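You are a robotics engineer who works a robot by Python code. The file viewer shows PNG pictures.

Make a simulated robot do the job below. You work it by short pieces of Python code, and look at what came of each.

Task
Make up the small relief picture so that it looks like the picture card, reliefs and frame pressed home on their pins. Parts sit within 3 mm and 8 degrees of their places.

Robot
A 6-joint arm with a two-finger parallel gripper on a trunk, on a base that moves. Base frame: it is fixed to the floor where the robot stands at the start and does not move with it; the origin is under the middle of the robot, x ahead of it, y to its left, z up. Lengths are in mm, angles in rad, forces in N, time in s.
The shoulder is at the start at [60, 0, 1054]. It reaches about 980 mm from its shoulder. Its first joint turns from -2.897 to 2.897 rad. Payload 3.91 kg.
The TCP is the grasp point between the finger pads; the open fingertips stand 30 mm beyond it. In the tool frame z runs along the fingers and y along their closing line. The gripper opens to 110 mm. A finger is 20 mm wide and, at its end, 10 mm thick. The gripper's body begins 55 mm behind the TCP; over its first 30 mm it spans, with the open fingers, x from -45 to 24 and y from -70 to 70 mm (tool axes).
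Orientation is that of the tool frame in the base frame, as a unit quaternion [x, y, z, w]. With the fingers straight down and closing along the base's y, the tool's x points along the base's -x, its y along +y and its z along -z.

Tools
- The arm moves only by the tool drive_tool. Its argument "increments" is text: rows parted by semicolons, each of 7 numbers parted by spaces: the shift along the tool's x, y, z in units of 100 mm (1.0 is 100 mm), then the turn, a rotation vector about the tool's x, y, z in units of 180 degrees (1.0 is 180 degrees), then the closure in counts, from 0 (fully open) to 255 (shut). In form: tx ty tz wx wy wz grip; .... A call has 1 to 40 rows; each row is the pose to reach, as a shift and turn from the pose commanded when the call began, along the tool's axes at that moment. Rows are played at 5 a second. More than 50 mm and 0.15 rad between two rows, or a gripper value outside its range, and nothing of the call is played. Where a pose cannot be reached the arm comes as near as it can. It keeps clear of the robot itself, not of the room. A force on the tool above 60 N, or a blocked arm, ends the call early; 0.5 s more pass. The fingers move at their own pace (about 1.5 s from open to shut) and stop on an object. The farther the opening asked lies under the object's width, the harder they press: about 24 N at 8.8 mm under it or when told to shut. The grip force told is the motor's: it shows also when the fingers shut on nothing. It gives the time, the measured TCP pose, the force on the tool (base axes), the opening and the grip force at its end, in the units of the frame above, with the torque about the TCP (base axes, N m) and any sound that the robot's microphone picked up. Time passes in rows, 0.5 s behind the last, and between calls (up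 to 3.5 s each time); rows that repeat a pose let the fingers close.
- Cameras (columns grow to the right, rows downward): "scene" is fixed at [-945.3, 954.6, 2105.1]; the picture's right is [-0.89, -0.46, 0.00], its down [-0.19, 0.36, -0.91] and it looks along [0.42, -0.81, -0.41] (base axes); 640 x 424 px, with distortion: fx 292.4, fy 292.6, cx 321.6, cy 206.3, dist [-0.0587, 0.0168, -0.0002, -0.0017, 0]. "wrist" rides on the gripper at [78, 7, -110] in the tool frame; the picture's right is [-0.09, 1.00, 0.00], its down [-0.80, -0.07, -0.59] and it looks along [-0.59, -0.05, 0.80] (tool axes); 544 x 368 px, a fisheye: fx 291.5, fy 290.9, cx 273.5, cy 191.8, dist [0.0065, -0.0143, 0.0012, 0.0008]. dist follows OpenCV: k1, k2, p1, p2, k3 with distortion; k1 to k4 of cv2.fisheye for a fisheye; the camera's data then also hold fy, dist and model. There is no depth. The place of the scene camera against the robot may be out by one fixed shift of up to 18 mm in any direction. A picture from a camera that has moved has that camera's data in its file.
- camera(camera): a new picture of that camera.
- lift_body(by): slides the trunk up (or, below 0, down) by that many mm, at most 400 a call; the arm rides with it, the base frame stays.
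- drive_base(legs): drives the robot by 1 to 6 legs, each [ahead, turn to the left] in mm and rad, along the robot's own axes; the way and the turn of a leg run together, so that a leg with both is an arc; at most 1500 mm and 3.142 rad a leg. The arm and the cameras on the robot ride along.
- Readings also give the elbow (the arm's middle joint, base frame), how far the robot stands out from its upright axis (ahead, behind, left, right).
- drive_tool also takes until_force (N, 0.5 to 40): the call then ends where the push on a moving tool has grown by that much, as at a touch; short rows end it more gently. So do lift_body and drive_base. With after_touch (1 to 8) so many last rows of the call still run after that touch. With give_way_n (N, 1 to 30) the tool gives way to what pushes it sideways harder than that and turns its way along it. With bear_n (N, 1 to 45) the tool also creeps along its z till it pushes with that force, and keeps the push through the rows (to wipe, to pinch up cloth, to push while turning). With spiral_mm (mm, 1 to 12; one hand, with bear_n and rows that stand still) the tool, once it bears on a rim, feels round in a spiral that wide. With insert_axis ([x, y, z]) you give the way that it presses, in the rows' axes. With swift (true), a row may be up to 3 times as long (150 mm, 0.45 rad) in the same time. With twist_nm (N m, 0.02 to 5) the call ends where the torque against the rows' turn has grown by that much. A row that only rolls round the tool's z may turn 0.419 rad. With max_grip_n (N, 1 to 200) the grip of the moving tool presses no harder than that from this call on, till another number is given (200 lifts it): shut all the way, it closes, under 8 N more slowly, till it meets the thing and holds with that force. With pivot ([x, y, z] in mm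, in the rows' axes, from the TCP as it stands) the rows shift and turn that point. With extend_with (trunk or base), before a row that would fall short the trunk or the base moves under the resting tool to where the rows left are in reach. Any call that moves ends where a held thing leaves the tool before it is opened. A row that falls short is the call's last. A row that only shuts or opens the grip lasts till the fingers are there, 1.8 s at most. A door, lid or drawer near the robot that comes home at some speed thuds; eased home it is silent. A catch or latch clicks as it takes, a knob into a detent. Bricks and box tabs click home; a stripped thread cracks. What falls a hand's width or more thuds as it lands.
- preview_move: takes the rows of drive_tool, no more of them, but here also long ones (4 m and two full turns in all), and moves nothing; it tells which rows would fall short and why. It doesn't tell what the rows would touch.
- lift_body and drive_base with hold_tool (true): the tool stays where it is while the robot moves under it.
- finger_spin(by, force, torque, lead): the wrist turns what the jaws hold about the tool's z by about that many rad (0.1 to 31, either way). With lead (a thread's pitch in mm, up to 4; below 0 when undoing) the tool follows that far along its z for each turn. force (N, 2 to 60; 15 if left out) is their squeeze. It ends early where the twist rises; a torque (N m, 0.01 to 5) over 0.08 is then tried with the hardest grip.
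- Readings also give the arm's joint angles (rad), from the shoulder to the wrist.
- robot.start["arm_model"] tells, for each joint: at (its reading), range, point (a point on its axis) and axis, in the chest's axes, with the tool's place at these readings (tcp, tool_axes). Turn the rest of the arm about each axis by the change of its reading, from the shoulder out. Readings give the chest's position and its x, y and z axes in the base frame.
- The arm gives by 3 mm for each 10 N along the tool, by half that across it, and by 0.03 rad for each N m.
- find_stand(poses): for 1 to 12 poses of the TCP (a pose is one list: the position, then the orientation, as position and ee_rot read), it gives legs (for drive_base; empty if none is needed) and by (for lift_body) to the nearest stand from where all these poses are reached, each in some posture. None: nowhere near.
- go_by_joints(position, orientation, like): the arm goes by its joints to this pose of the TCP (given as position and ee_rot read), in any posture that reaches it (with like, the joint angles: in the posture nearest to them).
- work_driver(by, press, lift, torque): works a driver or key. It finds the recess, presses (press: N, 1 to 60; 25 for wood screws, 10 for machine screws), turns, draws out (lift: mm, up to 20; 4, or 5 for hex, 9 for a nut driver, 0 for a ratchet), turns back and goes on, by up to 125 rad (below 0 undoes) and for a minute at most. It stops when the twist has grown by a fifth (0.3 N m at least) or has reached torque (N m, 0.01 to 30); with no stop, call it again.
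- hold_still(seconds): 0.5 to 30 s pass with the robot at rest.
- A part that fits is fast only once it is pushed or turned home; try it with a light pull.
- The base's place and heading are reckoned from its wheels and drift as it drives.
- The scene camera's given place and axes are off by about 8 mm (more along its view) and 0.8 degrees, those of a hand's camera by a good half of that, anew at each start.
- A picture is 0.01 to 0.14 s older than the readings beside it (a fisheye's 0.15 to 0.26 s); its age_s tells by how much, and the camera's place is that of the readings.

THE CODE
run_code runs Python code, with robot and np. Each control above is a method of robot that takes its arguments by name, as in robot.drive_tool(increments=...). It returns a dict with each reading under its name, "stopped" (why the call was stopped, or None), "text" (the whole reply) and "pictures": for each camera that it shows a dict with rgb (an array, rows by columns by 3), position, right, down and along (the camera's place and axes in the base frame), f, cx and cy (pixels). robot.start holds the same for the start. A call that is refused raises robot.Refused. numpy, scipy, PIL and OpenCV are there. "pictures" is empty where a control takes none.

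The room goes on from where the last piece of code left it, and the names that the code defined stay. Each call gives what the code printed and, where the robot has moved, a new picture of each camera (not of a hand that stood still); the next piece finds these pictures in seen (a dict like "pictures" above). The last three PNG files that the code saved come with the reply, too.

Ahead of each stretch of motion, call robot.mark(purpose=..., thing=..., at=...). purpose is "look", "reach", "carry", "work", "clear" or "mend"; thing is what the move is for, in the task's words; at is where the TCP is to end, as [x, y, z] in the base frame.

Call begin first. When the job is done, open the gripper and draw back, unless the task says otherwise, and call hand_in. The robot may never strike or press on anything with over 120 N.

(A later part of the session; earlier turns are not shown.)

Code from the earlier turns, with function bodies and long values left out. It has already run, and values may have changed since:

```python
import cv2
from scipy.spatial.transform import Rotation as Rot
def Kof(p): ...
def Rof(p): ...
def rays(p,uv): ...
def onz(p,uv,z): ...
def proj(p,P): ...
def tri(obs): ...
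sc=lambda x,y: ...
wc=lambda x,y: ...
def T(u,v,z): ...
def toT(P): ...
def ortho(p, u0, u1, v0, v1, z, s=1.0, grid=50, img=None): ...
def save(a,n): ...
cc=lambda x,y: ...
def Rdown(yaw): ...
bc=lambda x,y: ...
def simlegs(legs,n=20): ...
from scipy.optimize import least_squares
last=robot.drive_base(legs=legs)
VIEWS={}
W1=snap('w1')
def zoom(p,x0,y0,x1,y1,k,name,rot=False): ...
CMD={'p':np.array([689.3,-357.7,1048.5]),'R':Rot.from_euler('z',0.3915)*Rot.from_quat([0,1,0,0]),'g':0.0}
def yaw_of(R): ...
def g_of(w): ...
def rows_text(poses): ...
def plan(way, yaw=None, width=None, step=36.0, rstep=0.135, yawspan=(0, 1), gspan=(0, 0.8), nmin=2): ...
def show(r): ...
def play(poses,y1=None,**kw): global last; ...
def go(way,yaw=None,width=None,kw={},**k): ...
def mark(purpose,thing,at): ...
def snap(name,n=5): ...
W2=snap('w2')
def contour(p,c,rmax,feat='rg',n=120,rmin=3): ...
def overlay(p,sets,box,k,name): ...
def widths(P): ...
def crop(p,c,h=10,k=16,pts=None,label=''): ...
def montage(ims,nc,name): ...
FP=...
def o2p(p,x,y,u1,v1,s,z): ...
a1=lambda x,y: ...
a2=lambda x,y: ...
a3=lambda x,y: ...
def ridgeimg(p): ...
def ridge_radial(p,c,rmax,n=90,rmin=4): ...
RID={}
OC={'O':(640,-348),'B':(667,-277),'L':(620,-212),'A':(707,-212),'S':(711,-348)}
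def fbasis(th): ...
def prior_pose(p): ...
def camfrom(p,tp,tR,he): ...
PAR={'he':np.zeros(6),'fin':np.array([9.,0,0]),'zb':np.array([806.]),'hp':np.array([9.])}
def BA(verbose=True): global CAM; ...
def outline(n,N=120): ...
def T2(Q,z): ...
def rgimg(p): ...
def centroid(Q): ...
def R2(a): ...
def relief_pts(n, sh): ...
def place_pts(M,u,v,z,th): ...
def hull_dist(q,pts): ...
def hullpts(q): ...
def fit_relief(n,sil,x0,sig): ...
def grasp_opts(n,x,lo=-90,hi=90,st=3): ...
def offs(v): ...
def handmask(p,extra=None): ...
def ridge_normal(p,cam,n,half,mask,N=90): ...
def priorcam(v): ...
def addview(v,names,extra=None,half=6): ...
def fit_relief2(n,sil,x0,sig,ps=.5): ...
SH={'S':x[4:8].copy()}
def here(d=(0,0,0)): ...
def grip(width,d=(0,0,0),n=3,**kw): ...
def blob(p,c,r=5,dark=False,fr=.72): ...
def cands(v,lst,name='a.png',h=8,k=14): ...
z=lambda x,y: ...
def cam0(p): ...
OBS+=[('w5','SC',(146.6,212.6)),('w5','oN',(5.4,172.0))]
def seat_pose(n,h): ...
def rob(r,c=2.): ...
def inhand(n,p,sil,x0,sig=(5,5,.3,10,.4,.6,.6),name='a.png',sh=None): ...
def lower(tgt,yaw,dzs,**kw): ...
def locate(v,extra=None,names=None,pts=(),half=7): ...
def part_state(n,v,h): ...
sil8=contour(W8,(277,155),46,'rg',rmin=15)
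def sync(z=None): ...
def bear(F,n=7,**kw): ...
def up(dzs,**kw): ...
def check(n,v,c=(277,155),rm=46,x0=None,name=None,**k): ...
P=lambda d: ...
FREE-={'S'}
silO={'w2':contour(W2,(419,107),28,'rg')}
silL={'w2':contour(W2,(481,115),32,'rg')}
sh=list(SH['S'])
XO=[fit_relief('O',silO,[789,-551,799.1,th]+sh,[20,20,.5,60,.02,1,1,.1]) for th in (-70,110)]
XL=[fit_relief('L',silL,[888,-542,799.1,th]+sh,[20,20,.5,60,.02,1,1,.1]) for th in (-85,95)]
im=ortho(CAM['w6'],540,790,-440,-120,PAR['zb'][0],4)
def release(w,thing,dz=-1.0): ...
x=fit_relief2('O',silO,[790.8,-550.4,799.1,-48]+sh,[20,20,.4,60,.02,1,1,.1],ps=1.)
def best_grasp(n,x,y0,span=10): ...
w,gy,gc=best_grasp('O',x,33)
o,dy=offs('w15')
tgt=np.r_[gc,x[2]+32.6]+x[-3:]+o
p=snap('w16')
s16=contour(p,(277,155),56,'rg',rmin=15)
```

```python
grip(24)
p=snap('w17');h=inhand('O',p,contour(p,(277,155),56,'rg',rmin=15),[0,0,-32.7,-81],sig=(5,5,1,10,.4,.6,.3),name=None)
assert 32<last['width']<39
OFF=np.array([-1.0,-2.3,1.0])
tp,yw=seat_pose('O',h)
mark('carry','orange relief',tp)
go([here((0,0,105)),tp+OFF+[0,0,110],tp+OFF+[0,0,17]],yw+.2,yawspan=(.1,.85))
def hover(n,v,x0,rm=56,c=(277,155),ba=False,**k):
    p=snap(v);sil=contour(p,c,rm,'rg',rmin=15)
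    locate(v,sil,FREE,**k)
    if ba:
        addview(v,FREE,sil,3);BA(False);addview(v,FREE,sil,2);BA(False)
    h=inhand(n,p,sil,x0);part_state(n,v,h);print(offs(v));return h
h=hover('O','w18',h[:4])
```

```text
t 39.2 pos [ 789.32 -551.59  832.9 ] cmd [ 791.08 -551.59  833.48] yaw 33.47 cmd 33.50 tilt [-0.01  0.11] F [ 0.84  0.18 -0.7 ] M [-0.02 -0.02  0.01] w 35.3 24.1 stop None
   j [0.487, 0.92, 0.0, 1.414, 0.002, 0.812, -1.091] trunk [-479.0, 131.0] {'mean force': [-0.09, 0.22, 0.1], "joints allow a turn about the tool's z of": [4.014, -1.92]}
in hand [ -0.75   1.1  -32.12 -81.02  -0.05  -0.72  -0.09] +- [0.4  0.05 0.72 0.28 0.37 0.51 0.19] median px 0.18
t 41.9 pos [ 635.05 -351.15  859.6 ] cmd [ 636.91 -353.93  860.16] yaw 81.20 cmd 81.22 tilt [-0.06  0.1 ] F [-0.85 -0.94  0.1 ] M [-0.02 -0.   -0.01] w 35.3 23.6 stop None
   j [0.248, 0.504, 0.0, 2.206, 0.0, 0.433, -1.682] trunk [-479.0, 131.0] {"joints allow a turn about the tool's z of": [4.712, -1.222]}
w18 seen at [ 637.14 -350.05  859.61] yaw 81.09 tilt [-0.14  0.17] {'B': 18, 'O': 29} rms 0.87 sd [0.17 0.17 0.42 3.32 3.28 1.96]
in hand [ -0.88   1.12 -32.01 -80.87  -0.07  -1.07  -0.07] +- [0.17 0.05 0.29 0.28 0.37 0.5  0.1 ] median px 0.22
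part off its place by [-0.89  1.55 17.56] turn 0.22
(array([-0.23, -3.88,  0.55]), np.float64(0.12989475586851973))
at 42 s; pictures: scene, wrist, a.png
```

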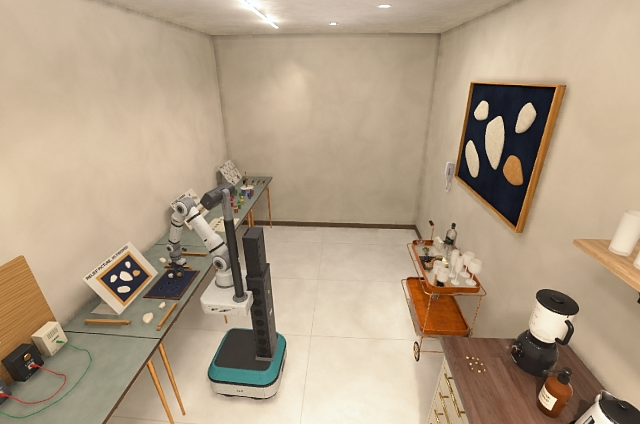

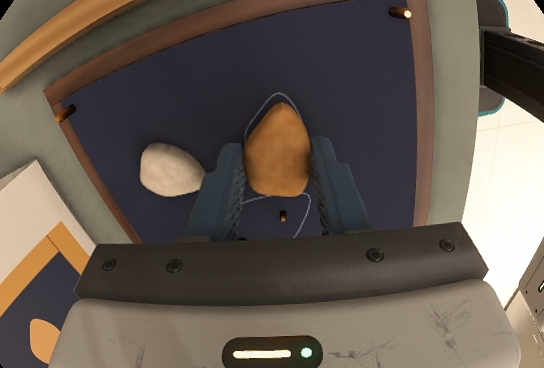

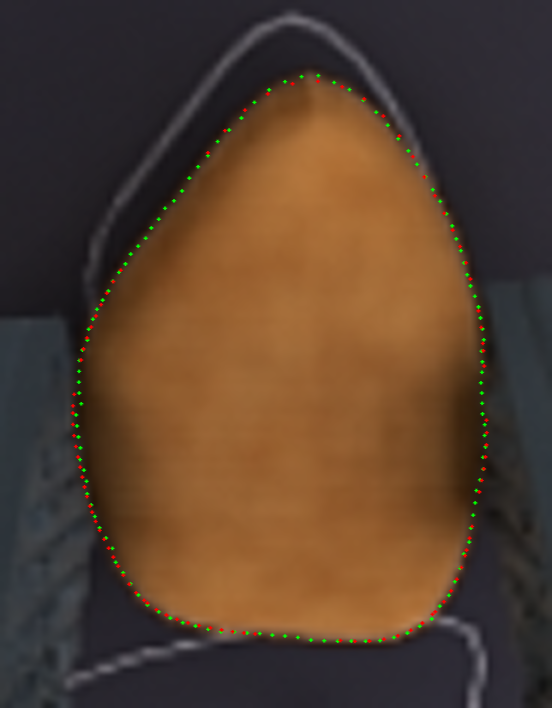

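```python
new=cands('w18',[('pNR',(407,13),5),('bN',(283,219)),('pFR',(58,119),4)],'b.png',h=10,k=12)
sil=contour(VIEWS['w18'],(277,155),56,'rg',rmin=15)
locate('w18',sil,FREE,pts=[(n,c) for _,n,c in new[:2]]);part_state('O','w18',h)
```

```text
w18 seen at [ 637.09 -349.94  858.89] yaw 81.29 tilt [-0.02  0.27] {'B': 16, 'O': 29} rms 0.89 sd [0.17 0.15 0.24 2.69 3.26 1.43]
part off its place by [-0.87  1.71 16.84] turn 0.42
at 42 s; pictures: b.png
```

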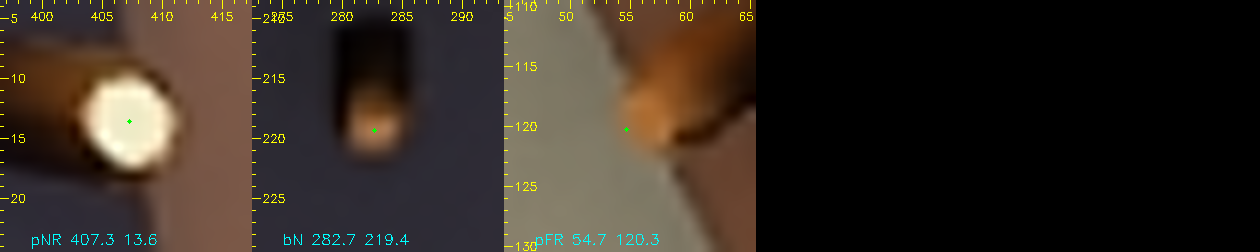

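```python
OBS+=[new[0],('w18','bN',(282.7,219.7)),('w18','pFR',(56.4,119.4))];addview('w18','OB',sil,2)
def seat(n,v,h,thing,F=12):
    tp,yw=seat_pose(n,h);o,dy=offs(v);mark('work','press the %s home on its pins'%thing,tp)
    yw=np.degrees(CMD['yaw'])+((yw+dy-np.degrees(CMD['yaw'])+180)%360-180)
    top=toT(CAM[v]['tp'])[2]-tp[2]
    dz=[d for d in (30,25,20,16,13,10.5,8.5,6.5,4.5,2.5,.5,-1,-2.5,-4,-5.5,-7) if d<top-1.5]
    r=lower(tp+o,yw,dz,until_force=F);sync();return r
def pull(thing,d=2.):
    mark('work','check the %s with a light pull'%thing,here((0,0,d)))
    d=d+0.35*max(0,last['wrist_force'][2]-.5)
    return up([d/2,d,d])
r=seat('O','w18',h,'orange relief')
h=check('O','w19',x0=h[:4],rm=56)
if r.get('heard')=='snap':
    pull('orange relief');h=check('O','w20',x0=h[:4],rm=56)
```

```text
w18 {'O': 29, 'B': 17}
t 44.5 pos [ 636.49 -352.86  845.3 ] cmd [ 637.78 -355.5   836.32] yaw 80.72 cmd 80.80 tilt [-0.16  0.05] F [-0.3   0.57  1.1 ] M [0.01 0.02 0.  ] w 35.3 23.8 stop stopped in row 11: the force on the tool changed by as much as was asked; the commanded pose now lies on the row's line, as far along as the tool got
   j [0.248, 0.543, 0.0, 2.201, 0.002, 0.4, -1.677] trunk [-479.0, 131.0] {"joints allow a turn about the tool's z of": [4.712, -1.222], 'heard': 'snap', 'stopped in row 11': "the force on the tool changed by as much as was asked; the commanded pose now lies on the row's line, as far along as the tool got"}
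w19 seen at [ 637.83 -352.99  845.69] yaw 80.66 tilt [-0.12  0.16] {'B': 20} rms 0.94 sd [0.43 0.84 1.09 3.45 3.29 3.23]
in hand [ -0.89   1.13 -31.93 -80.84  -0.11  -0.81  -0.09] +- [0.17 0.05 0.29 0.28 0.37 0.5  0.1 ] median px 0.20
part off its place by [-0.21 -1.39  3.73] turn -0.19
t 45.1 pos [ 636.58 -352.9   845.3 ] cmd [ 637.78 -355.5   847.18] yaw 80.72 cmd 80.80 tilt [-0.16  0.05] F [-0.04  3.18 -5.2 ] M [ 0.07 -0.07  0.03] w 35.3 24.2 stop None
   j [0.25, 0.543, 0.0, 2.201, 0.005, 0.4, -1.682] trunk [-479.0, 131.0] {"joints allow a turn about the tool's z of": [4.712, -1.222]}
w20 seen at [ 637.88 -353.13  845.9 ] yaw 80.62 tilt [-0.15  0.21] {'B': 20} rms 0.96 sd [0.43 0.85 1.09 3.45 3.29 3.23]
in hand [ -0.92   1.14 -31.84 -80.84  -0.15  -0.8   -0.12] +- [0.17 0.05 0.29 0.28 0.37 0.5  0.1 ] median px 0.16
part off its place by [-0.19 -1.54  4.02] turn -0.22
at 45 s; pictures: scene, wrist
```

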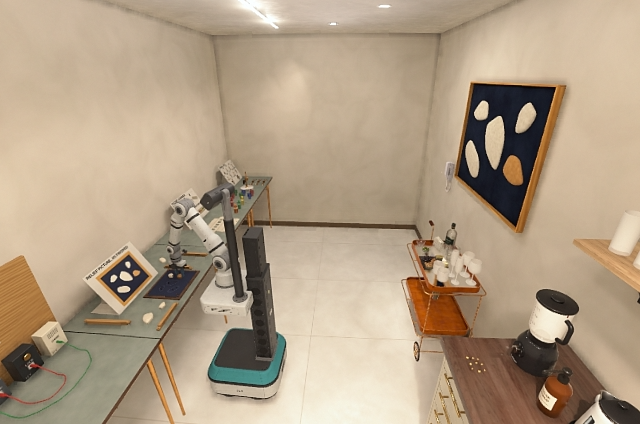

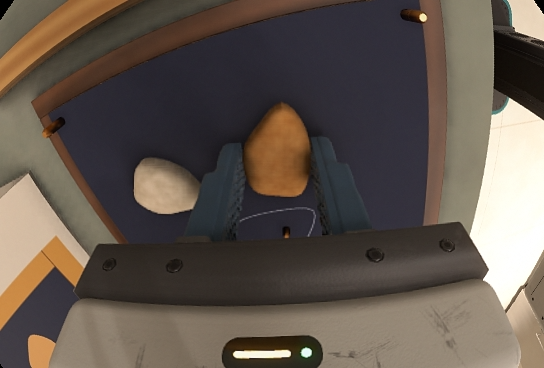

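```python
p=VIEWS['w20'];new=cands('w20',[('pNR',(423,17),5),('pFR',(45,133),4)],'b.png',h=10,k=12)
locate('w20',sil,FREE-{'O'},pts=[('pNR',new[0][2])]);part_state('O','w20',h)
silL['w15']=contour(VIEWS['w15'],(247,213),36,'rg',rmin=8);m=handmask(VIEWS['w15']);q=silL['w15'];silL['w15']=q[~m[np.int32(np.round(q[:,1])),np.int32(np.round(q[:,0]))]]
XL=[fit_relief2('L',silL,[888,-542,799.1,th]+sh,[20,20,.5,60,.02,1,1,.1],ps=1) for th in (-91,89)]
```

```text
w20 seen at [ 638.4  -351.47  843.66] yaw 80.77 tilt [-0.13  0.27] {'B': 20} rms 1.06 sd [0.2  0.22 0.27 3.21 3.31 1.83]
part off its place by [0.35 0.16 1.78] turn -0.08
L [889.247, -541.661, 799.066, -91.782, 1.023, 8.363, 7.957, 0.357] +- [1.14 0.75 0.49 0.49 0.01 0.77 0.91 0.08] [ 0.38 -0.06  0.54 -0.37  0.06 -0.76] rms px 2.17
L [889.181, -541.888, 799.114, 87.515, 1.025, 7.881, 8.651, 0.336] +- [1.17 0.75 0.49 0.56 0.01 0.76 1.   0.09] [ 0.6   0.06  0.28 -0.58 -0.06 -0.23] rms px 2.24
at 45 s; pictures: b.png
```

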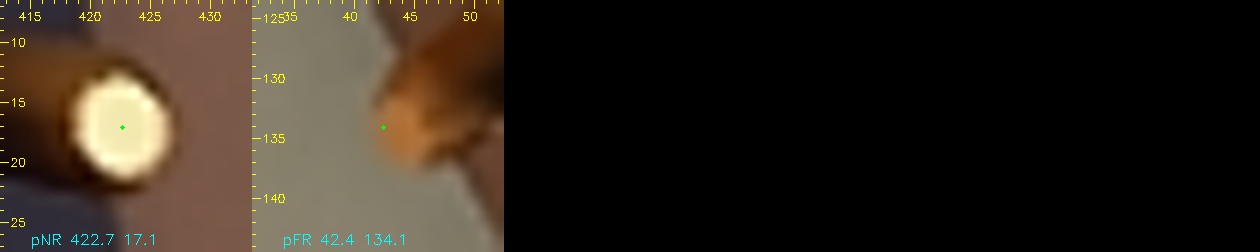

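```python
FREE-={'O'}
release(48,'orange relief')
mark('reach','long oval white relief',(888,-541,833))
go([here((0,0,90)),(830,-520,945),(888,-542,890)],-35,58,yawspan=(.1,1),gspan=(.1,.8))
p=snap('w21');CAM['w21']=priorcam('w21')
silL={'w2':silL['w2'],'w21':contour(p,(276,113),66,'rg',rmin=15,n=160)}
XL=[fit_relief2('L',silL,[888,-542,799.1,th]+sh,[20,20,.5,60,.02,1,1,.1],ps=1) for th in (-91,89)]
ims=[]
for x in XL:
    X=place_pts(relief_pts('L',x[4:8]),x[0],x[1],x[2],np.radians(x[3]))+T(*x[-3:])
    ims.append(overlay(p,[silL['w21'],hullpts(proj(CAM['w21'],X))],(230,45,325,180),7,None))
montage(ims,2,'a.png')
```

```text
t 45.9 pos [ 636.65 -354.24  846.  ] cmd [ 637.78 -355.5   846.18] yaw 80.72 cmd 80.80 tilt [-0.16  0.05] F [-0.16 -0.37  0.2 ] M [ 0.02  0.01 -0.04] w 47.6 0.2 stop None
   j [0.251, 0.543, 0.0, 2.199, 0.005, 0.403, -1.682] trunk [-479.0, 131.0] {"joints allow a turn about the tool's z of": [4.712, -1.222]}
t 50.3 pos [ 887.89 -541.56  889.2 ] cmd [ 888. -542.  890.] yaw -35.09 cmd -35.00 tilt [-0.2   0.11] F [-0.35 -0.06  0.4 ] M [ 0.04  0.04 -0.02] w 56.3 0.0 stop None
   j [0.41, 1.059, 0.0, 0.948, 0.002, 1.136, 0.182] trunk [-479.0, 131.0] {"joints allow a turn about the tool's z of": [2.793, -3.142]}
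L [888.542, -541.829, 799.387, -91.51, 1.038, 7.523, 7.947, 0.371] +- [2.09 0.77 0.61 0.17 0.01 0.7  0.91 0.09] [ 1.73 -0.06  0.06 -1.71  0.06  2.7 ] rms px 0.29
L [888.464, -541.84, 799.384, 88.106, 1.036, 7.316, 8.186, 0.315] +- [2.04 0.77 0.61 0.24 0.01 0.77 0.9  0.09] [ 1.71 -0.08  0.   -1.65  0.09  2.8 ] rms px 0.73
at 50 s; pictures: scene, wrist, a.png
```

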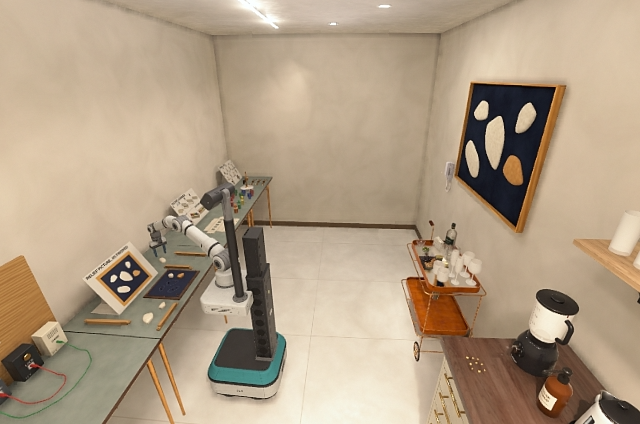

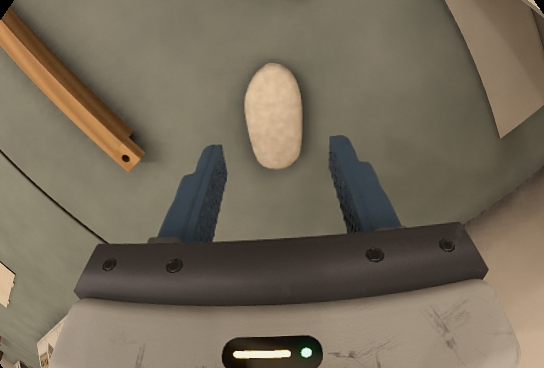

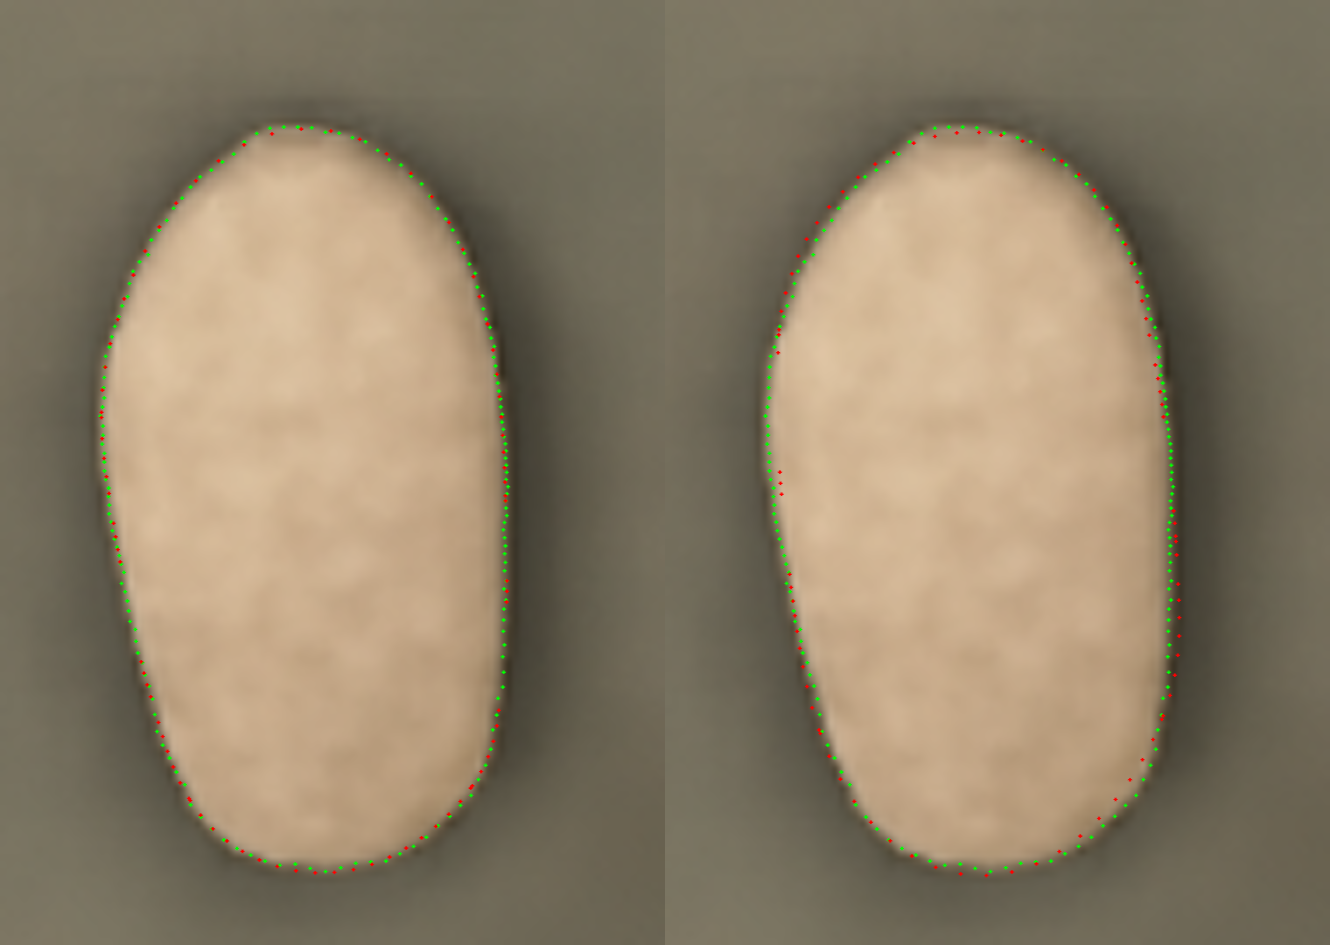

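```python
x=XL[0];SH['L']=x[4:8].copy()
w,gy,gc=best_grasp('L',x,-35)
gc=(gc+x[:2])/2
o,dy=offs('w21');print(o,dy)
tgt=np.r_[gc,x[2]+32.4]+x[-3:]+o;print(tgt)
go([tgt],gy,53)
p=snap('w22');s22=contour(p,(277,153),80,'rg',rmin=15,n=160)
h=inhand('L',p,s22,[0,0,-32.6,x[3]-gy],sig=(5,5,2,10,.3,.3,.1))
zoom(p,190,80,370,230,6,'b.png')
```

```text
grasp (np.float64(38.92699252153295), np.float64(-34.5), array([ 884.2 , -538.99]))
[ 0.05 -0.38  0.96] 0.05674062462196511
[ 884.71 -540.73  835.45]
t 51.3 pos [ 884.58 -539.14  833.  ] cmd [ 884.71 -540.73  835.45] yaw -34.28 cmd -34.50 tilt [-0.3   0.17] F [0.33 1.27 0.5 ] M [-0.01  0.    0.  ] w 53.4 0.1 stop None
   j [0.41, 1.119, 0.0, 0.984, 0.0, 1.044, 0.173] trunk [-479.0, 131.0] {"joints allow a turn about the tool's z of": [2.793, -3.142]}
in hand [  4.02  -0.01 -32.47 -57.09   0.21  -0.11  -0.03] +- [0.19 0.04 0.36 0.14 0.28 0.24 0.09] median px 0.20
at 51 s; pictures: scene, wrist, a.png, b.png
```

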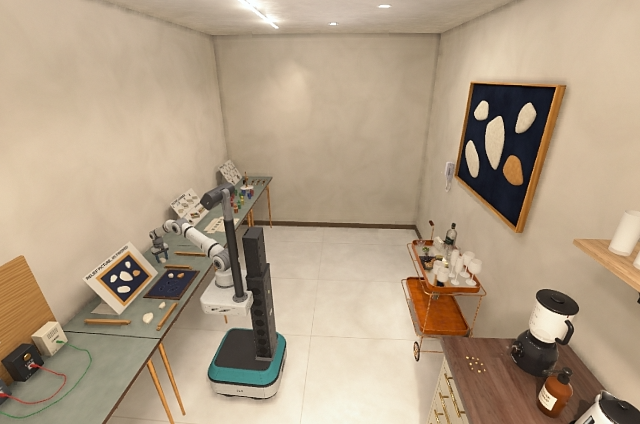

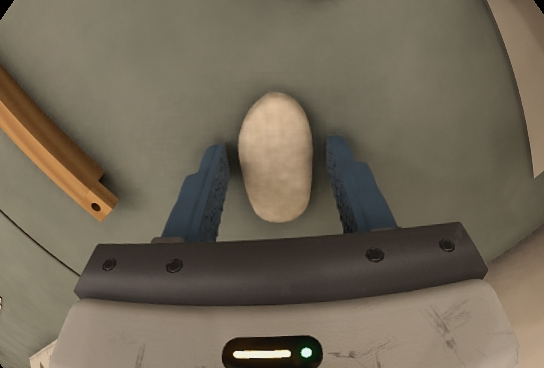

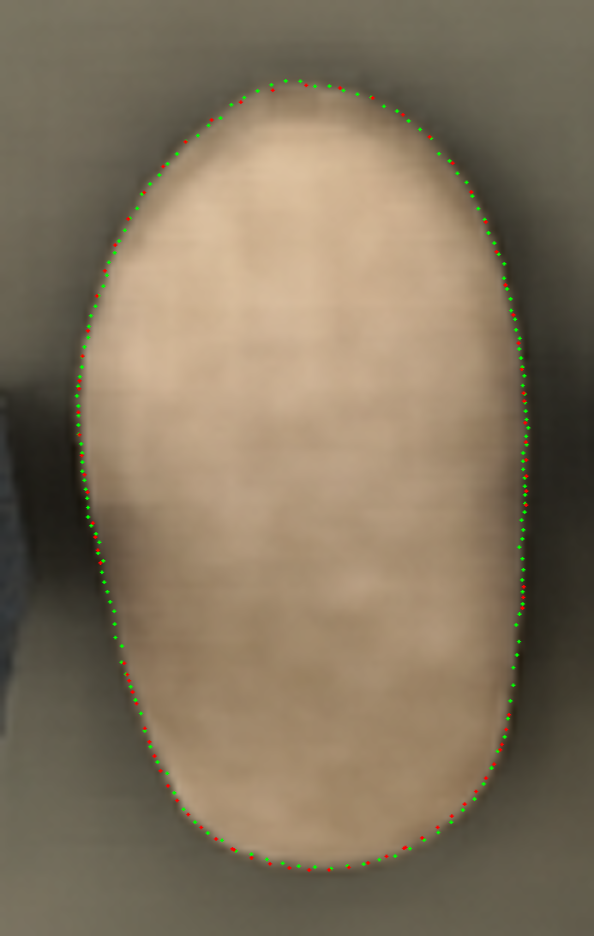

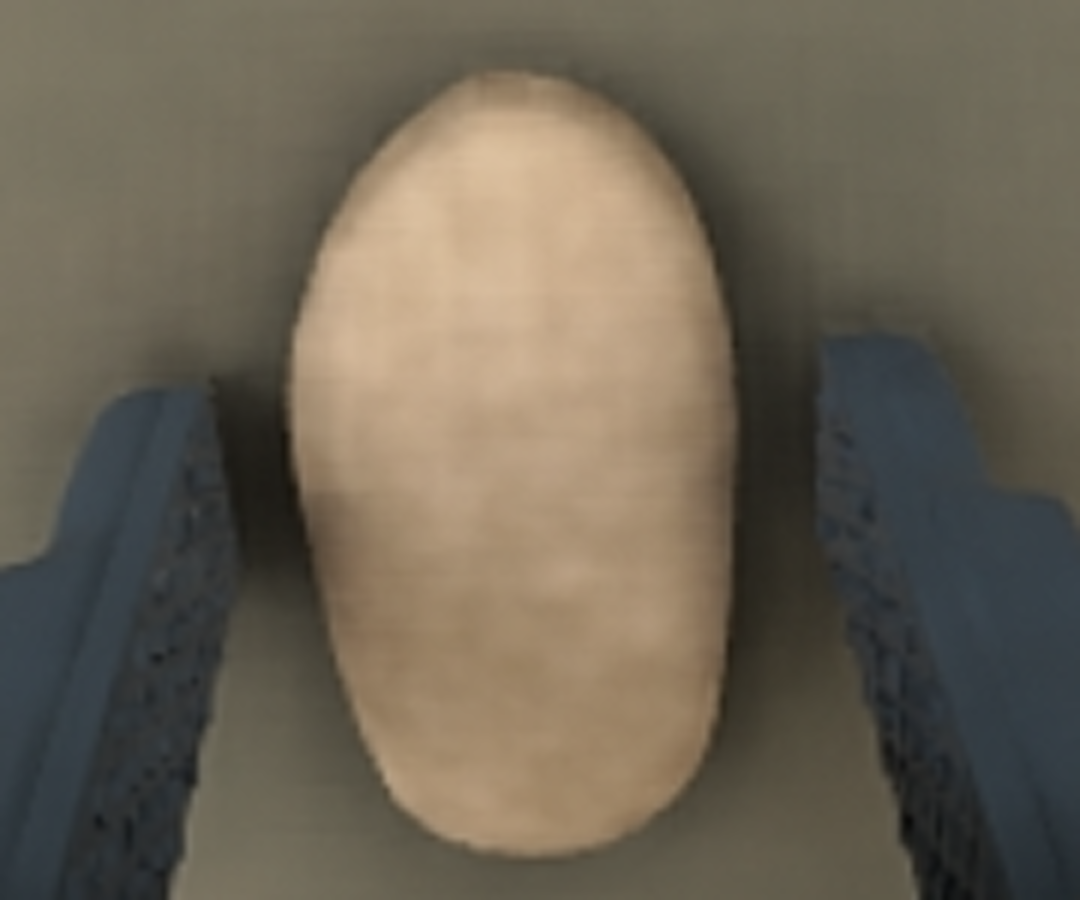

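```python
grip(26)
assert 34<last['width']<42
tp,yw=seat_pose('L',h)
mark('carry','long oval white relief',tp)
go([here((0,0,100)),(720,-480,960),(660,-255,925)],yw,yawspan=(.1,1),step=42)
p=snap('w23');s23=contour(p,(277,153),80,'rg',rmin=15,n=160)
locate('w23',s23,FREE)
zoom(p,0,0,544,260,2.5,'a.png')
def pincands(v,names,**k):
    p=VIEWS[v];return cands(v,[(n,proj(CAM[v],T(*PAR['p_'+n]))[0]) for n in names],**k)
new=pincands('w23',['lK','lN','bN'],name='b.png')
```

```text
t 52.5 pos [ 882.82 -539.69  835.6 ] cmd [ 884.71 -540.73  835.45] yaw -34.28 cmd -34.50 tilt [-0.36  0.07] F [-1.04  0.12 -0.5 ] M [-0.03 -0.03 -0.03] w 37.9 24.0 stop None
   j [0.41, 1.119, 0.0, 0.983, 0.0, 1.045, 0.173] trunk [-479.0, 131.0] {'mean force': [0.0, -0.07, 0.42], "joints allow a turn about the tool's z of": [2.793, -3.142]}
t 55.9 pos [ 658.27 -254.6   924.1 ] cmd [ 660. -255.  925.] yaw 57.01 cmd 57.09 tilt [-0.21  0.3 ] F [-0.32 -0.73 -0.1 ] M [-0.01  0.02  0.03] w 37.9 23.9 stop None
   j [0.01, 0.377, 0.0, 2.157, 0.01, 0.609, -1.031] trunk [-479.0, 131.0] {"joints allow a turn about the tool's z of": [4.014, -1.92]}
w23 seen at [ 661.78 -253.22  924.58] yaw 56.54 tilt [-0.19  0.23] {'B': 61, 'L': 77} rms 0.67 sd [0.31 0.34 0.18 2.85 2.54 1.37]
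at 56 s; pictures: scene, wrist, a.png, b.png
```

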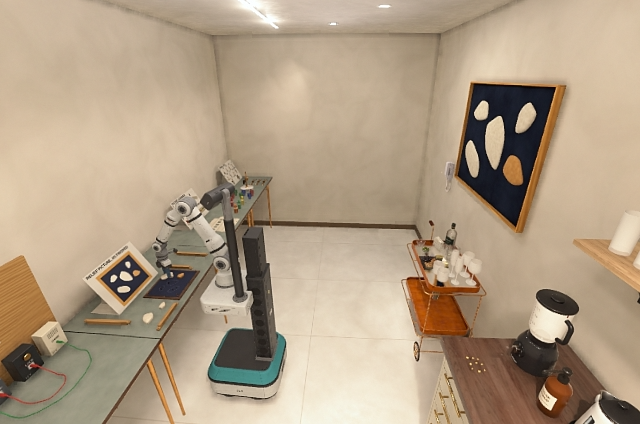

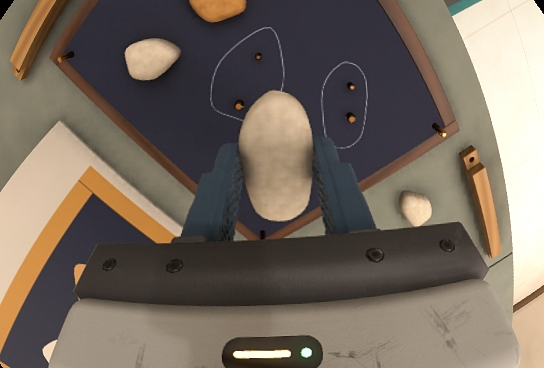

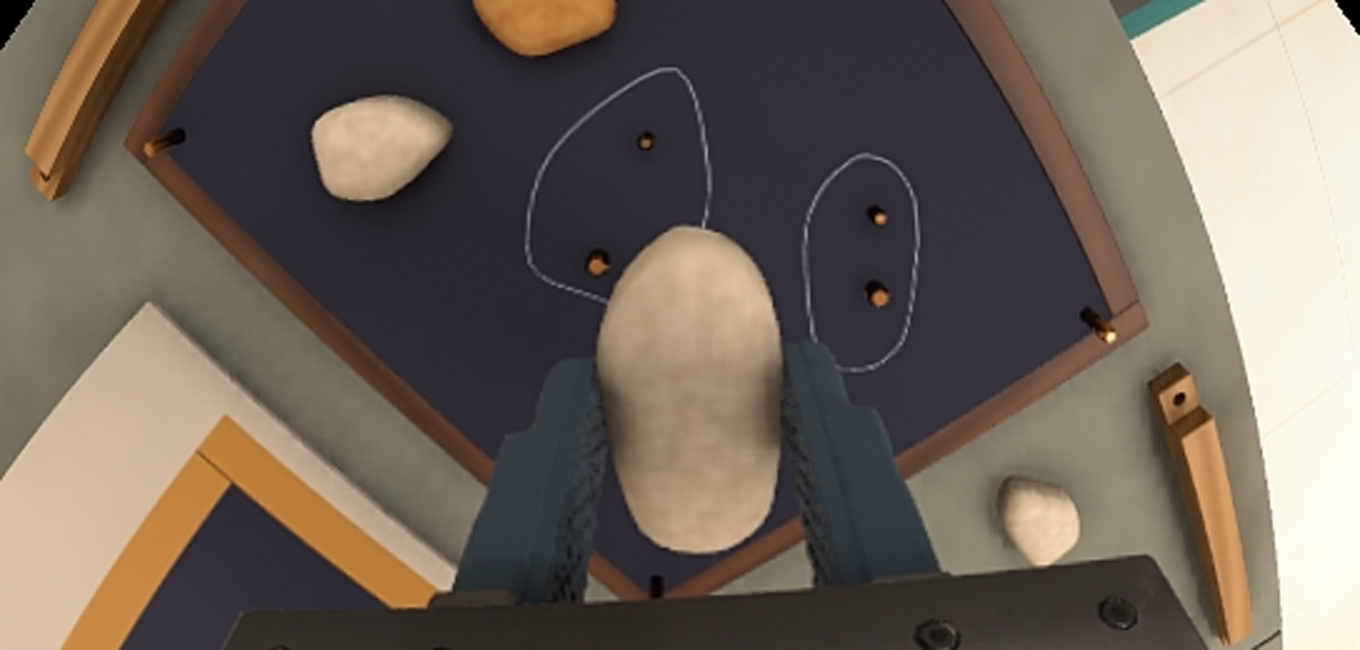

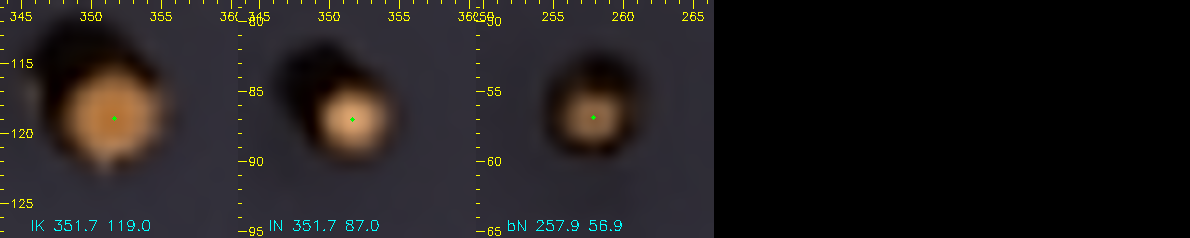

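```python
OBS+=new
new=cands('w23',[('pNL',(444,134),4),('bK',(239,106)),('pFR',(59.5,59.5),3)],'b.png');OBS+=new
PAR['p_pFR']=np.array([758,-413,828.6]);PAR['p_pNL']=np.array([557,-151,828.6])
import inspect
KF=18
for n in OC:
    o=PAR['o_'+n];PAR['o_'+n]=np.r_[o[:11],np.zeros(8),o[11:],np.zeros(8)]
def BA(verbose=True):
    vs=sorted({o[0] for o in OBS}|{k[0] for k in RID})
    pri={v:prior_pose(VIEWS[v]) for v in vs}
    for v in vs: PAR.setdefault('v_'+v,np.zeros(6))
    for n in {o[1] for o in OBS}:
        if 'p_'+n not in PAR:
            ob=[(VIEWS[v],np.array(c)) for v,m,c in OBS if m==n]
            PAR['p_'+n]=toT(onz(ob[0][0],ob[0][1],815)[0])
    PAR.setdefault('hc',np.array([19.]))
    keys=['he','fin','zb','hp','hc']+['v_'+v for v in vs]+sorted({'p_'+o[1] for o in OBS})
    onames=sorted({k[1] for k in RID})
    idx=np.cumsum([0]+[len(PAR[k]) for k in keys])
    nrm={k:(rays(VIEWS[k[0]],RID[k])@Rof(VIEWS[k[0]])) for k in RID}
    reg=np.diag(np.r_[0,np.arange(1,KF+1)**2,np.arange(1,KF+1)**2]*0.05)
    WT={n:None for n in onames}
    def res(x,full=False):
        P={k:x[idx[i]:idx[i+1]] for i,k in enumerate(keys)};he=P['he'];D={}
        D['he']=np.r_[he[:3]/3.5,he[3:]/7.];f=P['fin'];D['fin']=np.array([(f[0]-9)/1.5,f[1]/.7,f[2]/.5])
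        cams={}
        for v in vs:
            d=P['v_'+v];cams[v]=camfrom(VIEWS[v],pri[v][0]+d[:3],Rot.from_rotvec(d[3:]*1e-3)*pri[v][1],he);D['v_'+v]=np.r_[d[:3]/1.,d[3:]/3.]
        c0=camfrom(W1,np.zeros(3),Rot.identity(),he)
        for v,pts in FP.items():
            w=VIEWS[v]['width']/2+f[1];X=[[f[0],-w,30+f[2]],[-f[0],-w,30+f[2]],[f[0],w,30+f[2]],[-f[0],w,30+f[2]]]
            D['f_'+v]=((proj(c0,X)-pts)/np.array([[.6,.6],[.6,1.2]]*2)).ravel()
        for v,n,c in OBS: D[v+n]=rob((proj(cams[v],T(*P['p_'+n]))[0]-c)/.3)
        for k in keys:
            if not k.startswith('p_'): continue
            if len(k)==4 and k[-1] in 'KN' and k[2].islower(): D['h'+k]=np.array([(P[k][2]-P['zb'][0]-P['hp'][0])/.1])
            elif k.startswith('p_p'): D['h'+k]=np.array([(P[k][2]-P['zb'][0]-P['hc'][0])/.1])
            else: D['h'+k]=np.array([(P[k][2]-813)/10])
        for n in onames:
            Q=[];sg=[]
            for (v,m),nr in nrm.items():
                if m!=n: continue
                d=nr@Rof(cams[v]).T;o=cams[v]['position'];t=(P['zb'][0]-o[2])/d[:,2];Q.append(toT(o+d*t[:,None])[:,:2]-OC[n]);sg.append(t/291*.45)
            Q=np.vstack(Q);sg=np.concatenate(sg);A=fbasis(np.arctan2(Q[:,1],Q[:,0]));r=np.hypot(*Q.T)
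            w=(1 if WT[n] is None else WT[n])/sg
            co=np.linalg.solve((A*w[:,None]).T@(A*w[:,None])+reg@reg,(A*w[:,None]).T@(r*w))
            D['o_'+n]=np.r_[(A@co-r)*w,reg@co]
            if full: P['o_'+n]=co;P['e_'+n]=(A@co-r)/sg
        if full: return P,D,cams
        return np.concatenate(list(D.values()))
    x=np.concatenate([PAR[k] for k in keys])
    for c in (8,2.5,1.5):
        for j in range(3):
            P,D,cams=res(x,True)
            for n in onames: WT[n]=1/np.sqrt(1+(P['e_'+n]/c)**4)
        r=least_squares(res,x,max_nfev=6);x=r.x
    P,D,cams=res(x,True);PAR.update(P);CAM.update(cams)
    sd=np.sqrt(np.diag(np.linalg.pinv(r.jac.T@r.jac)))
    if verbose:
        for i,k in enumerate(keys): print(k,P[k],'+-',sd[idx[i]:idx[i+1]])
    print({k:round(float(np.sqrt(np.mean(d**2))),1) for k,d in D.items() if np.mean(d**2)>1 or k[:2]=='o_'})
addview('w23','BL',s23,2.5);BA(False);addview('w23','BL',s23,2);BA()
```

```text
w23 {'B': 61, 'L': 77}
{'v_w3': 1.7, 'w1pFL': 1.6, 'w23pNL': 1.3, 'o_A': 0.3, 'o_B': 0.4, 'o_L': 0.4, 'o_O': 0.3, 'o_S': 0.3}
w23 {'B': 60, 'L': 75}
he [-0.72 -1.76  0.7  -0.06  3.07 -1.23] +- [0.45 0.32 0.79 1.56 1.75 2.01]
fin [ 9.63  0.66 -0.02] +- [0.17 0.2  0.49]
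zb [810.09] +- [0.91]
hp [7.45] +- [0.15]
hc [18.65] +- [0.32]
v_w1 [-1.46  0.6  -0.18  1.63  0.1  -0.7 ] +- [0.75 0.66 0.73 1.8  2.14 1.37]
v_w18 [-0.16  1.2  -0.85  0.79 -0.45  3.67] +- [0.39 0.48 0.44 2.54 2.5  1.59]
v_w2 [ 0.29  0.33  0.37  0.14 -0.37  1.74] +- [0.65 0.64 0.8  2.66 2.71 2.36]
v_w23 [ 0.92  0.44  0.2  -0.4  -1.16 -4.71] +- [0.51 0.56 0.44 2.63 2.44 1.89]
v_w3 [ 0.42 -0.5  -0.41  2.39 -1.91 11.92] +- [0.57 0.47 0.51 1.94 1.99 1.59]
v_w4 [ 0.11 -0.46  2.19  1.43  1.06 -2.43] +- [0.64 0.5  0.61 2.37 2.51 2.34]
v_w5 [ 0.59 -0.19 -0.4  -0.58 -0.2  -0.76] +- [0.64 0.5  0.61 2.38 2.58 2.35]
v_w6 [ 0.39  0.55 -0.09  1.4  -1.23 -5.13] +- [0.51 0.46 0.46 2.04 2.57 1.27]
v_w7 [-0.11  1.14 -0.81  1.17 -0.48 -1.59] +- [0.44 0.41 0.44 1.94 2.81 1.33]
p_LH [ 572.45 -639.29  819.84] +- [0.64 0.7  1.18]
p_SC [ 608.3  -475.14  809.14] +- [0.53 0.41 1.03]
p_SH [ 616.97 -465.96  808.63] +- [0.42 0.4  0.99]
p_aK [ 698.38 -209.42  817.54] +- [0.92 1.1  0.92]
p_aN [ 703.45 -228.29  817.53] +- [0.58 0.6  0.92]
p_bK [ 681.58 -273.52  817.54] +- [0.48 0.48 0.92]
p_bN [ 644.94 -294.2   817.57] +- [0.42 0.44 0.91]
p_lK [ 616.54 -209.93  817.54] +- [0.58 0.65 0.92]
p_lN [ 602.19 -233.01  817.54] +- [0.54 0.6  0.92]
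p_oK [ 639.31 -342.24  817.53] +- [0.4  0.41 0.91]
p_oN [ 632.79 -364.25  817.55] +- [0.37 0.39 0.91]
p_pFL [ 757.54 -152.72  828.73] +- [0.79 0.89 0.94]
p_pFR [ 760.48 -412.07  828.73] +- [0.64 0.46 0.94]
p_pNL [ 553.15 -155.42  828.74] +- [0.73 0.92 0.94]
p_pNR [ 556.76 -414.93  828.76] +- [0.42 0.4  0.93]
p_sK [ 700.16 -345.73  817.54] +- [0.43 0.42 0.91]
p_sN [ 713.81 -354.9   817.54] +- [0.48 0.55 0.92]
{'v_w3': 1.7, 'v_w4': 1.0, 'w1pFL': 1.6, 'o_A': 0.3, 'o_B': 0.4, 'o_L': 0.3, 'o_O': 0.3, 'o_S': 0.3}
at 56 s; pictures: b.png
```

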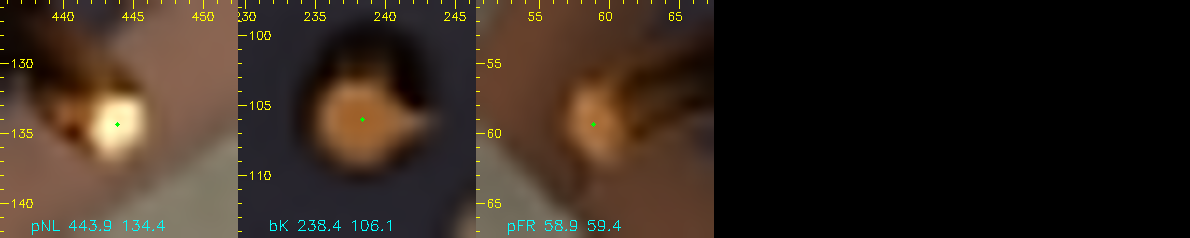

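```python
OBS=[o for o in OBS if o[:2]!=('w1','pFL')]
s14=contour(VIEWS['w14'],(277,155),46,'rg',rmin=15);s20=contour(VIEWS['w20'],(277,155),56,'rg',rmin=15)
locate('w8',sil8,'OBA');print('tips touch at',toT(CAM['w8']['tp'])[2]-PAR['zb'][0])
locate('w14',s14,'OBA');locate('w20',s20,'B',pts=[('pNR',(422.7,17.1)),('pFR',(44.0,134.6))])
for n,v,s_,th in (('S','w14',s14,40),('O','w20',s20,-81)):
    zz=PAR['zb'][0]-toT(CAM[v]['tp'])[2]
    for sc_ in (1.03,1.04,1.05,1.06):
        print(n,sc_,end=' ');hh=inhand(n,VIEWS[v],s_,[0,0,zz,th],sig=(5,5,.01,10,.3,.3,2),name=None,sh=[sc_,*SH[n][1:]]);part_state(n,v,hh)
for sc_ in (1.03,1.04,1.05):
    print(sc_,end=' ');hh=inhand('L',VIEWS['w23'],s23,[4,0,-33.5,-57],sig=(5,5,2,10,.3,.3,.1),sh=[sc_,*SH['L'][1:]])
hh=inhand('L',VIEWS['w23'],s23,[4,0,-33.5,123],sig=(5,5,2,10,.3,.3,.1),name=None)
```

```text
w8 seen at [ 708.48 -350.37  841.15] yaw -39.82 tilt [-0.02  0.15] {'O': 90, 'B': 46, 'A': 36} rms 0.24 sd [0.11 0.06 0.2  1.09 3.23 0.46]
tips touch at 31.05976590192722
w14 seen at [ 708.09 -350.1   843.21] yaw -39.80 tilt [-0.06  0.18] {'O': 90, 'B': 47, 'A': 37} rms 0.25 sd [0.12 0.06 0.2  1.11 3.23 0.47]
w20 seen at [ 637.5  -352.62  843.78] yaw 80.78 tilt [-0.14  0.26] {'B': 20} rms 0.50 sd [0.17 0.15 0.18 2.36 2.33 1.18]
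S 1.03 in hand [  0.12  -0.81 -33.12  40.03   0.02  -0.12   0.58] +- [0.06 0.05 0.01 0.36 0.29 0.29 0.06] median px 0.21
part off its place by [ 0.52 -0.42 -0.  ] turn 0.23
S 1.04 in hand [  0.14  -0.81 -33.12  39.99   0.02  -0.11   0.29] +- [0.06 0.05 0.01 0.36 0.29 0.29 0.06] median px 0.21
part off its place by [ 0.53 -0.43 -0.  ] turn 0.19
S 1.05 in hand [  0.16  -0.81 -33.12  39.94   0.02  -0.1    0.01] +- [0.06 0.05 0.01 0.35 0.29 0.29 0.06] median px 0.22
part off its place by [ 0.55 -0.44 -0.  ] turn 0.14
S 1.06 in hand [  0.18  -0.81 -33.12  39.89   0.03  -0.08  -0.27] +- [0.06 0.05 0.01 0.35 0.29 0.29 0.06] median px 0.21
part off its place by [ 0.56 -0.46 -0.  ] turn 0.09
O 1.03 in hand [  0.06   1.01 -33.68 -80.87  -0.06  -0.36   0.93] +- [0.06 0.04 0.01 0.27 0.29 0.28 0.06] median px 0.22
part off its place by [0.32 1.   0.  ] turn -0.09
O 1.04 in hand [  0.08   1.01 -33.68 -80.83  -0.06  -0.34   0.61] +- [0.06 0.04 0.01 0.27 0.29 0.28 0.06] median px 0.20
part off its place by [0.33 1.02 0.  ] turn -0.04
O 1.05 in hand [  0.1    1.01 -33.68 -80.78  -0.06  -0.32   0.28] +- [0.06 0.04 0.01 0.27 0.29 0.28 0.06] median px 0.18
part off its place by [0.33 1.04 0.  ] turn -0.00
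O 1.06 in hand [  0.13   1.01 -33.68 -80.74  -0.07  -0.29  -0.04] +- [0.06 0.04 0.01 0.26 0.29 0.28 0.06] median px 0.18
part off its place by [0.34 1.06 0.  ] turn 0.05
1.03 in hand [  3.12   0.31 -32.4  -57.05   0.05  -0.06   0.01] +- [0.19 0.05 0.36 0.14 0.28 0.25 0.09] median px 0.27
1.04 in hand [  3.85   0.26 -33.61 -57.05   0.05  -0.06  -0.  ] +- [0.19 0.05 0.36 0.14 0.29 0.25 0.09] median px 0.26
1.05 in hand [  4.58   0.22 -34.82 -57.05   0.05  -0.07  -0.01] +- [0.19 0.05 0.37 0.14 0.29 0.25 0.09] median px 0.27
in hand [  3.63   0.21 -33.33 122.45   0.19   0.27   0.03] +- [0.21 0.06 0.39 0.18 0.29 0.26 0.1 ] median px 0.78
at 56 s; pictures: a.png
```

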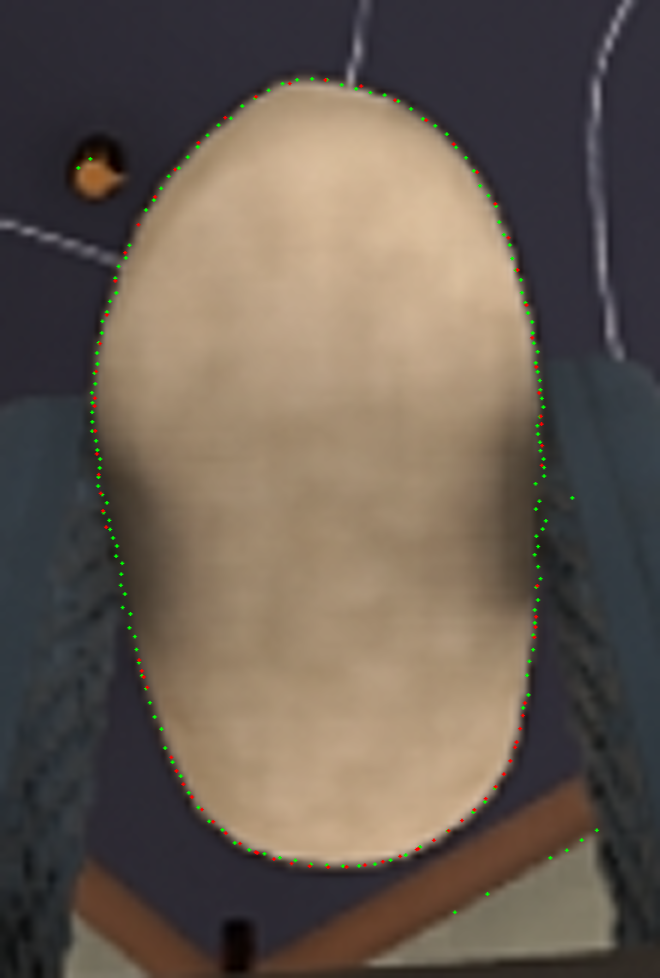

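```python
SH['L'][0]=1.038
h=inhand('L',VIEWS['w23'],s23,[4,0,-33.5,-57],sig=(5,5,2,10,.3,.3,.1),name=None)
tp,yw=seat_pose('L',h);o,dy=offs('w23');print(tp,o,dy)
go([tp+o+[0,0,60],tp+o+[0,0,16]],yw+dy)
h=hover('L','w24',h[:4],rm=80)
new=pincands('w24',['bK','bN','pNL'],name='b.png')
```

```text
in hand [  3.71   0.27 -33.37 -57.05   0.05  -0.06   0.  ] +- [0.19 0.05 0.36 0.14 0.29 0.25 0.09] median px 0.26
[ 614.42 -221.92  843.46] [-0.05 -0.31  0.54] 0.367700067525585
t 57.1 pos [ 614.21 -221.27  859.  ] cmd [ 614.37 -222.22  860.  ] yaw 57.33 cmd 57.42 tilt [0.04 0.25] F [ 0.02 -1.21 -1.1 ] M [-0.01  0.01 -0.01] w 37.9 23.5 stop None
   j [-0.075, 0.459, 0.0, 2.313, 0.01, 0.37, -0.956] trunk [-479.0, 131.0] {"joints allow a turn about the tool's z of": [3.84, -2.094]}
w24 seen at [ 614.13 -220.31  861.12] yaw 57.54 tilt [-0.08  0.25] {'B': 90, 'L': 14, 'A': 25} rms 0.38 sd [0.11 0.14 0.27 1.78 2.31 0.91]
in hand [  3.76   0.3  -33.38 -57.08   0.08  -0.27  -0.09] +- [0.17 0.05 0.29 0.15 0.37 0.34 0.11] median px 0.26
part off its place by [-0.36  1.82 17.65] turn 0.47
(array([ 0.23, -1.91, -1.12]), np.float64(-0.12788344073067606))
at 57 s; pictures: scene, wrist, a.png, b.png
```

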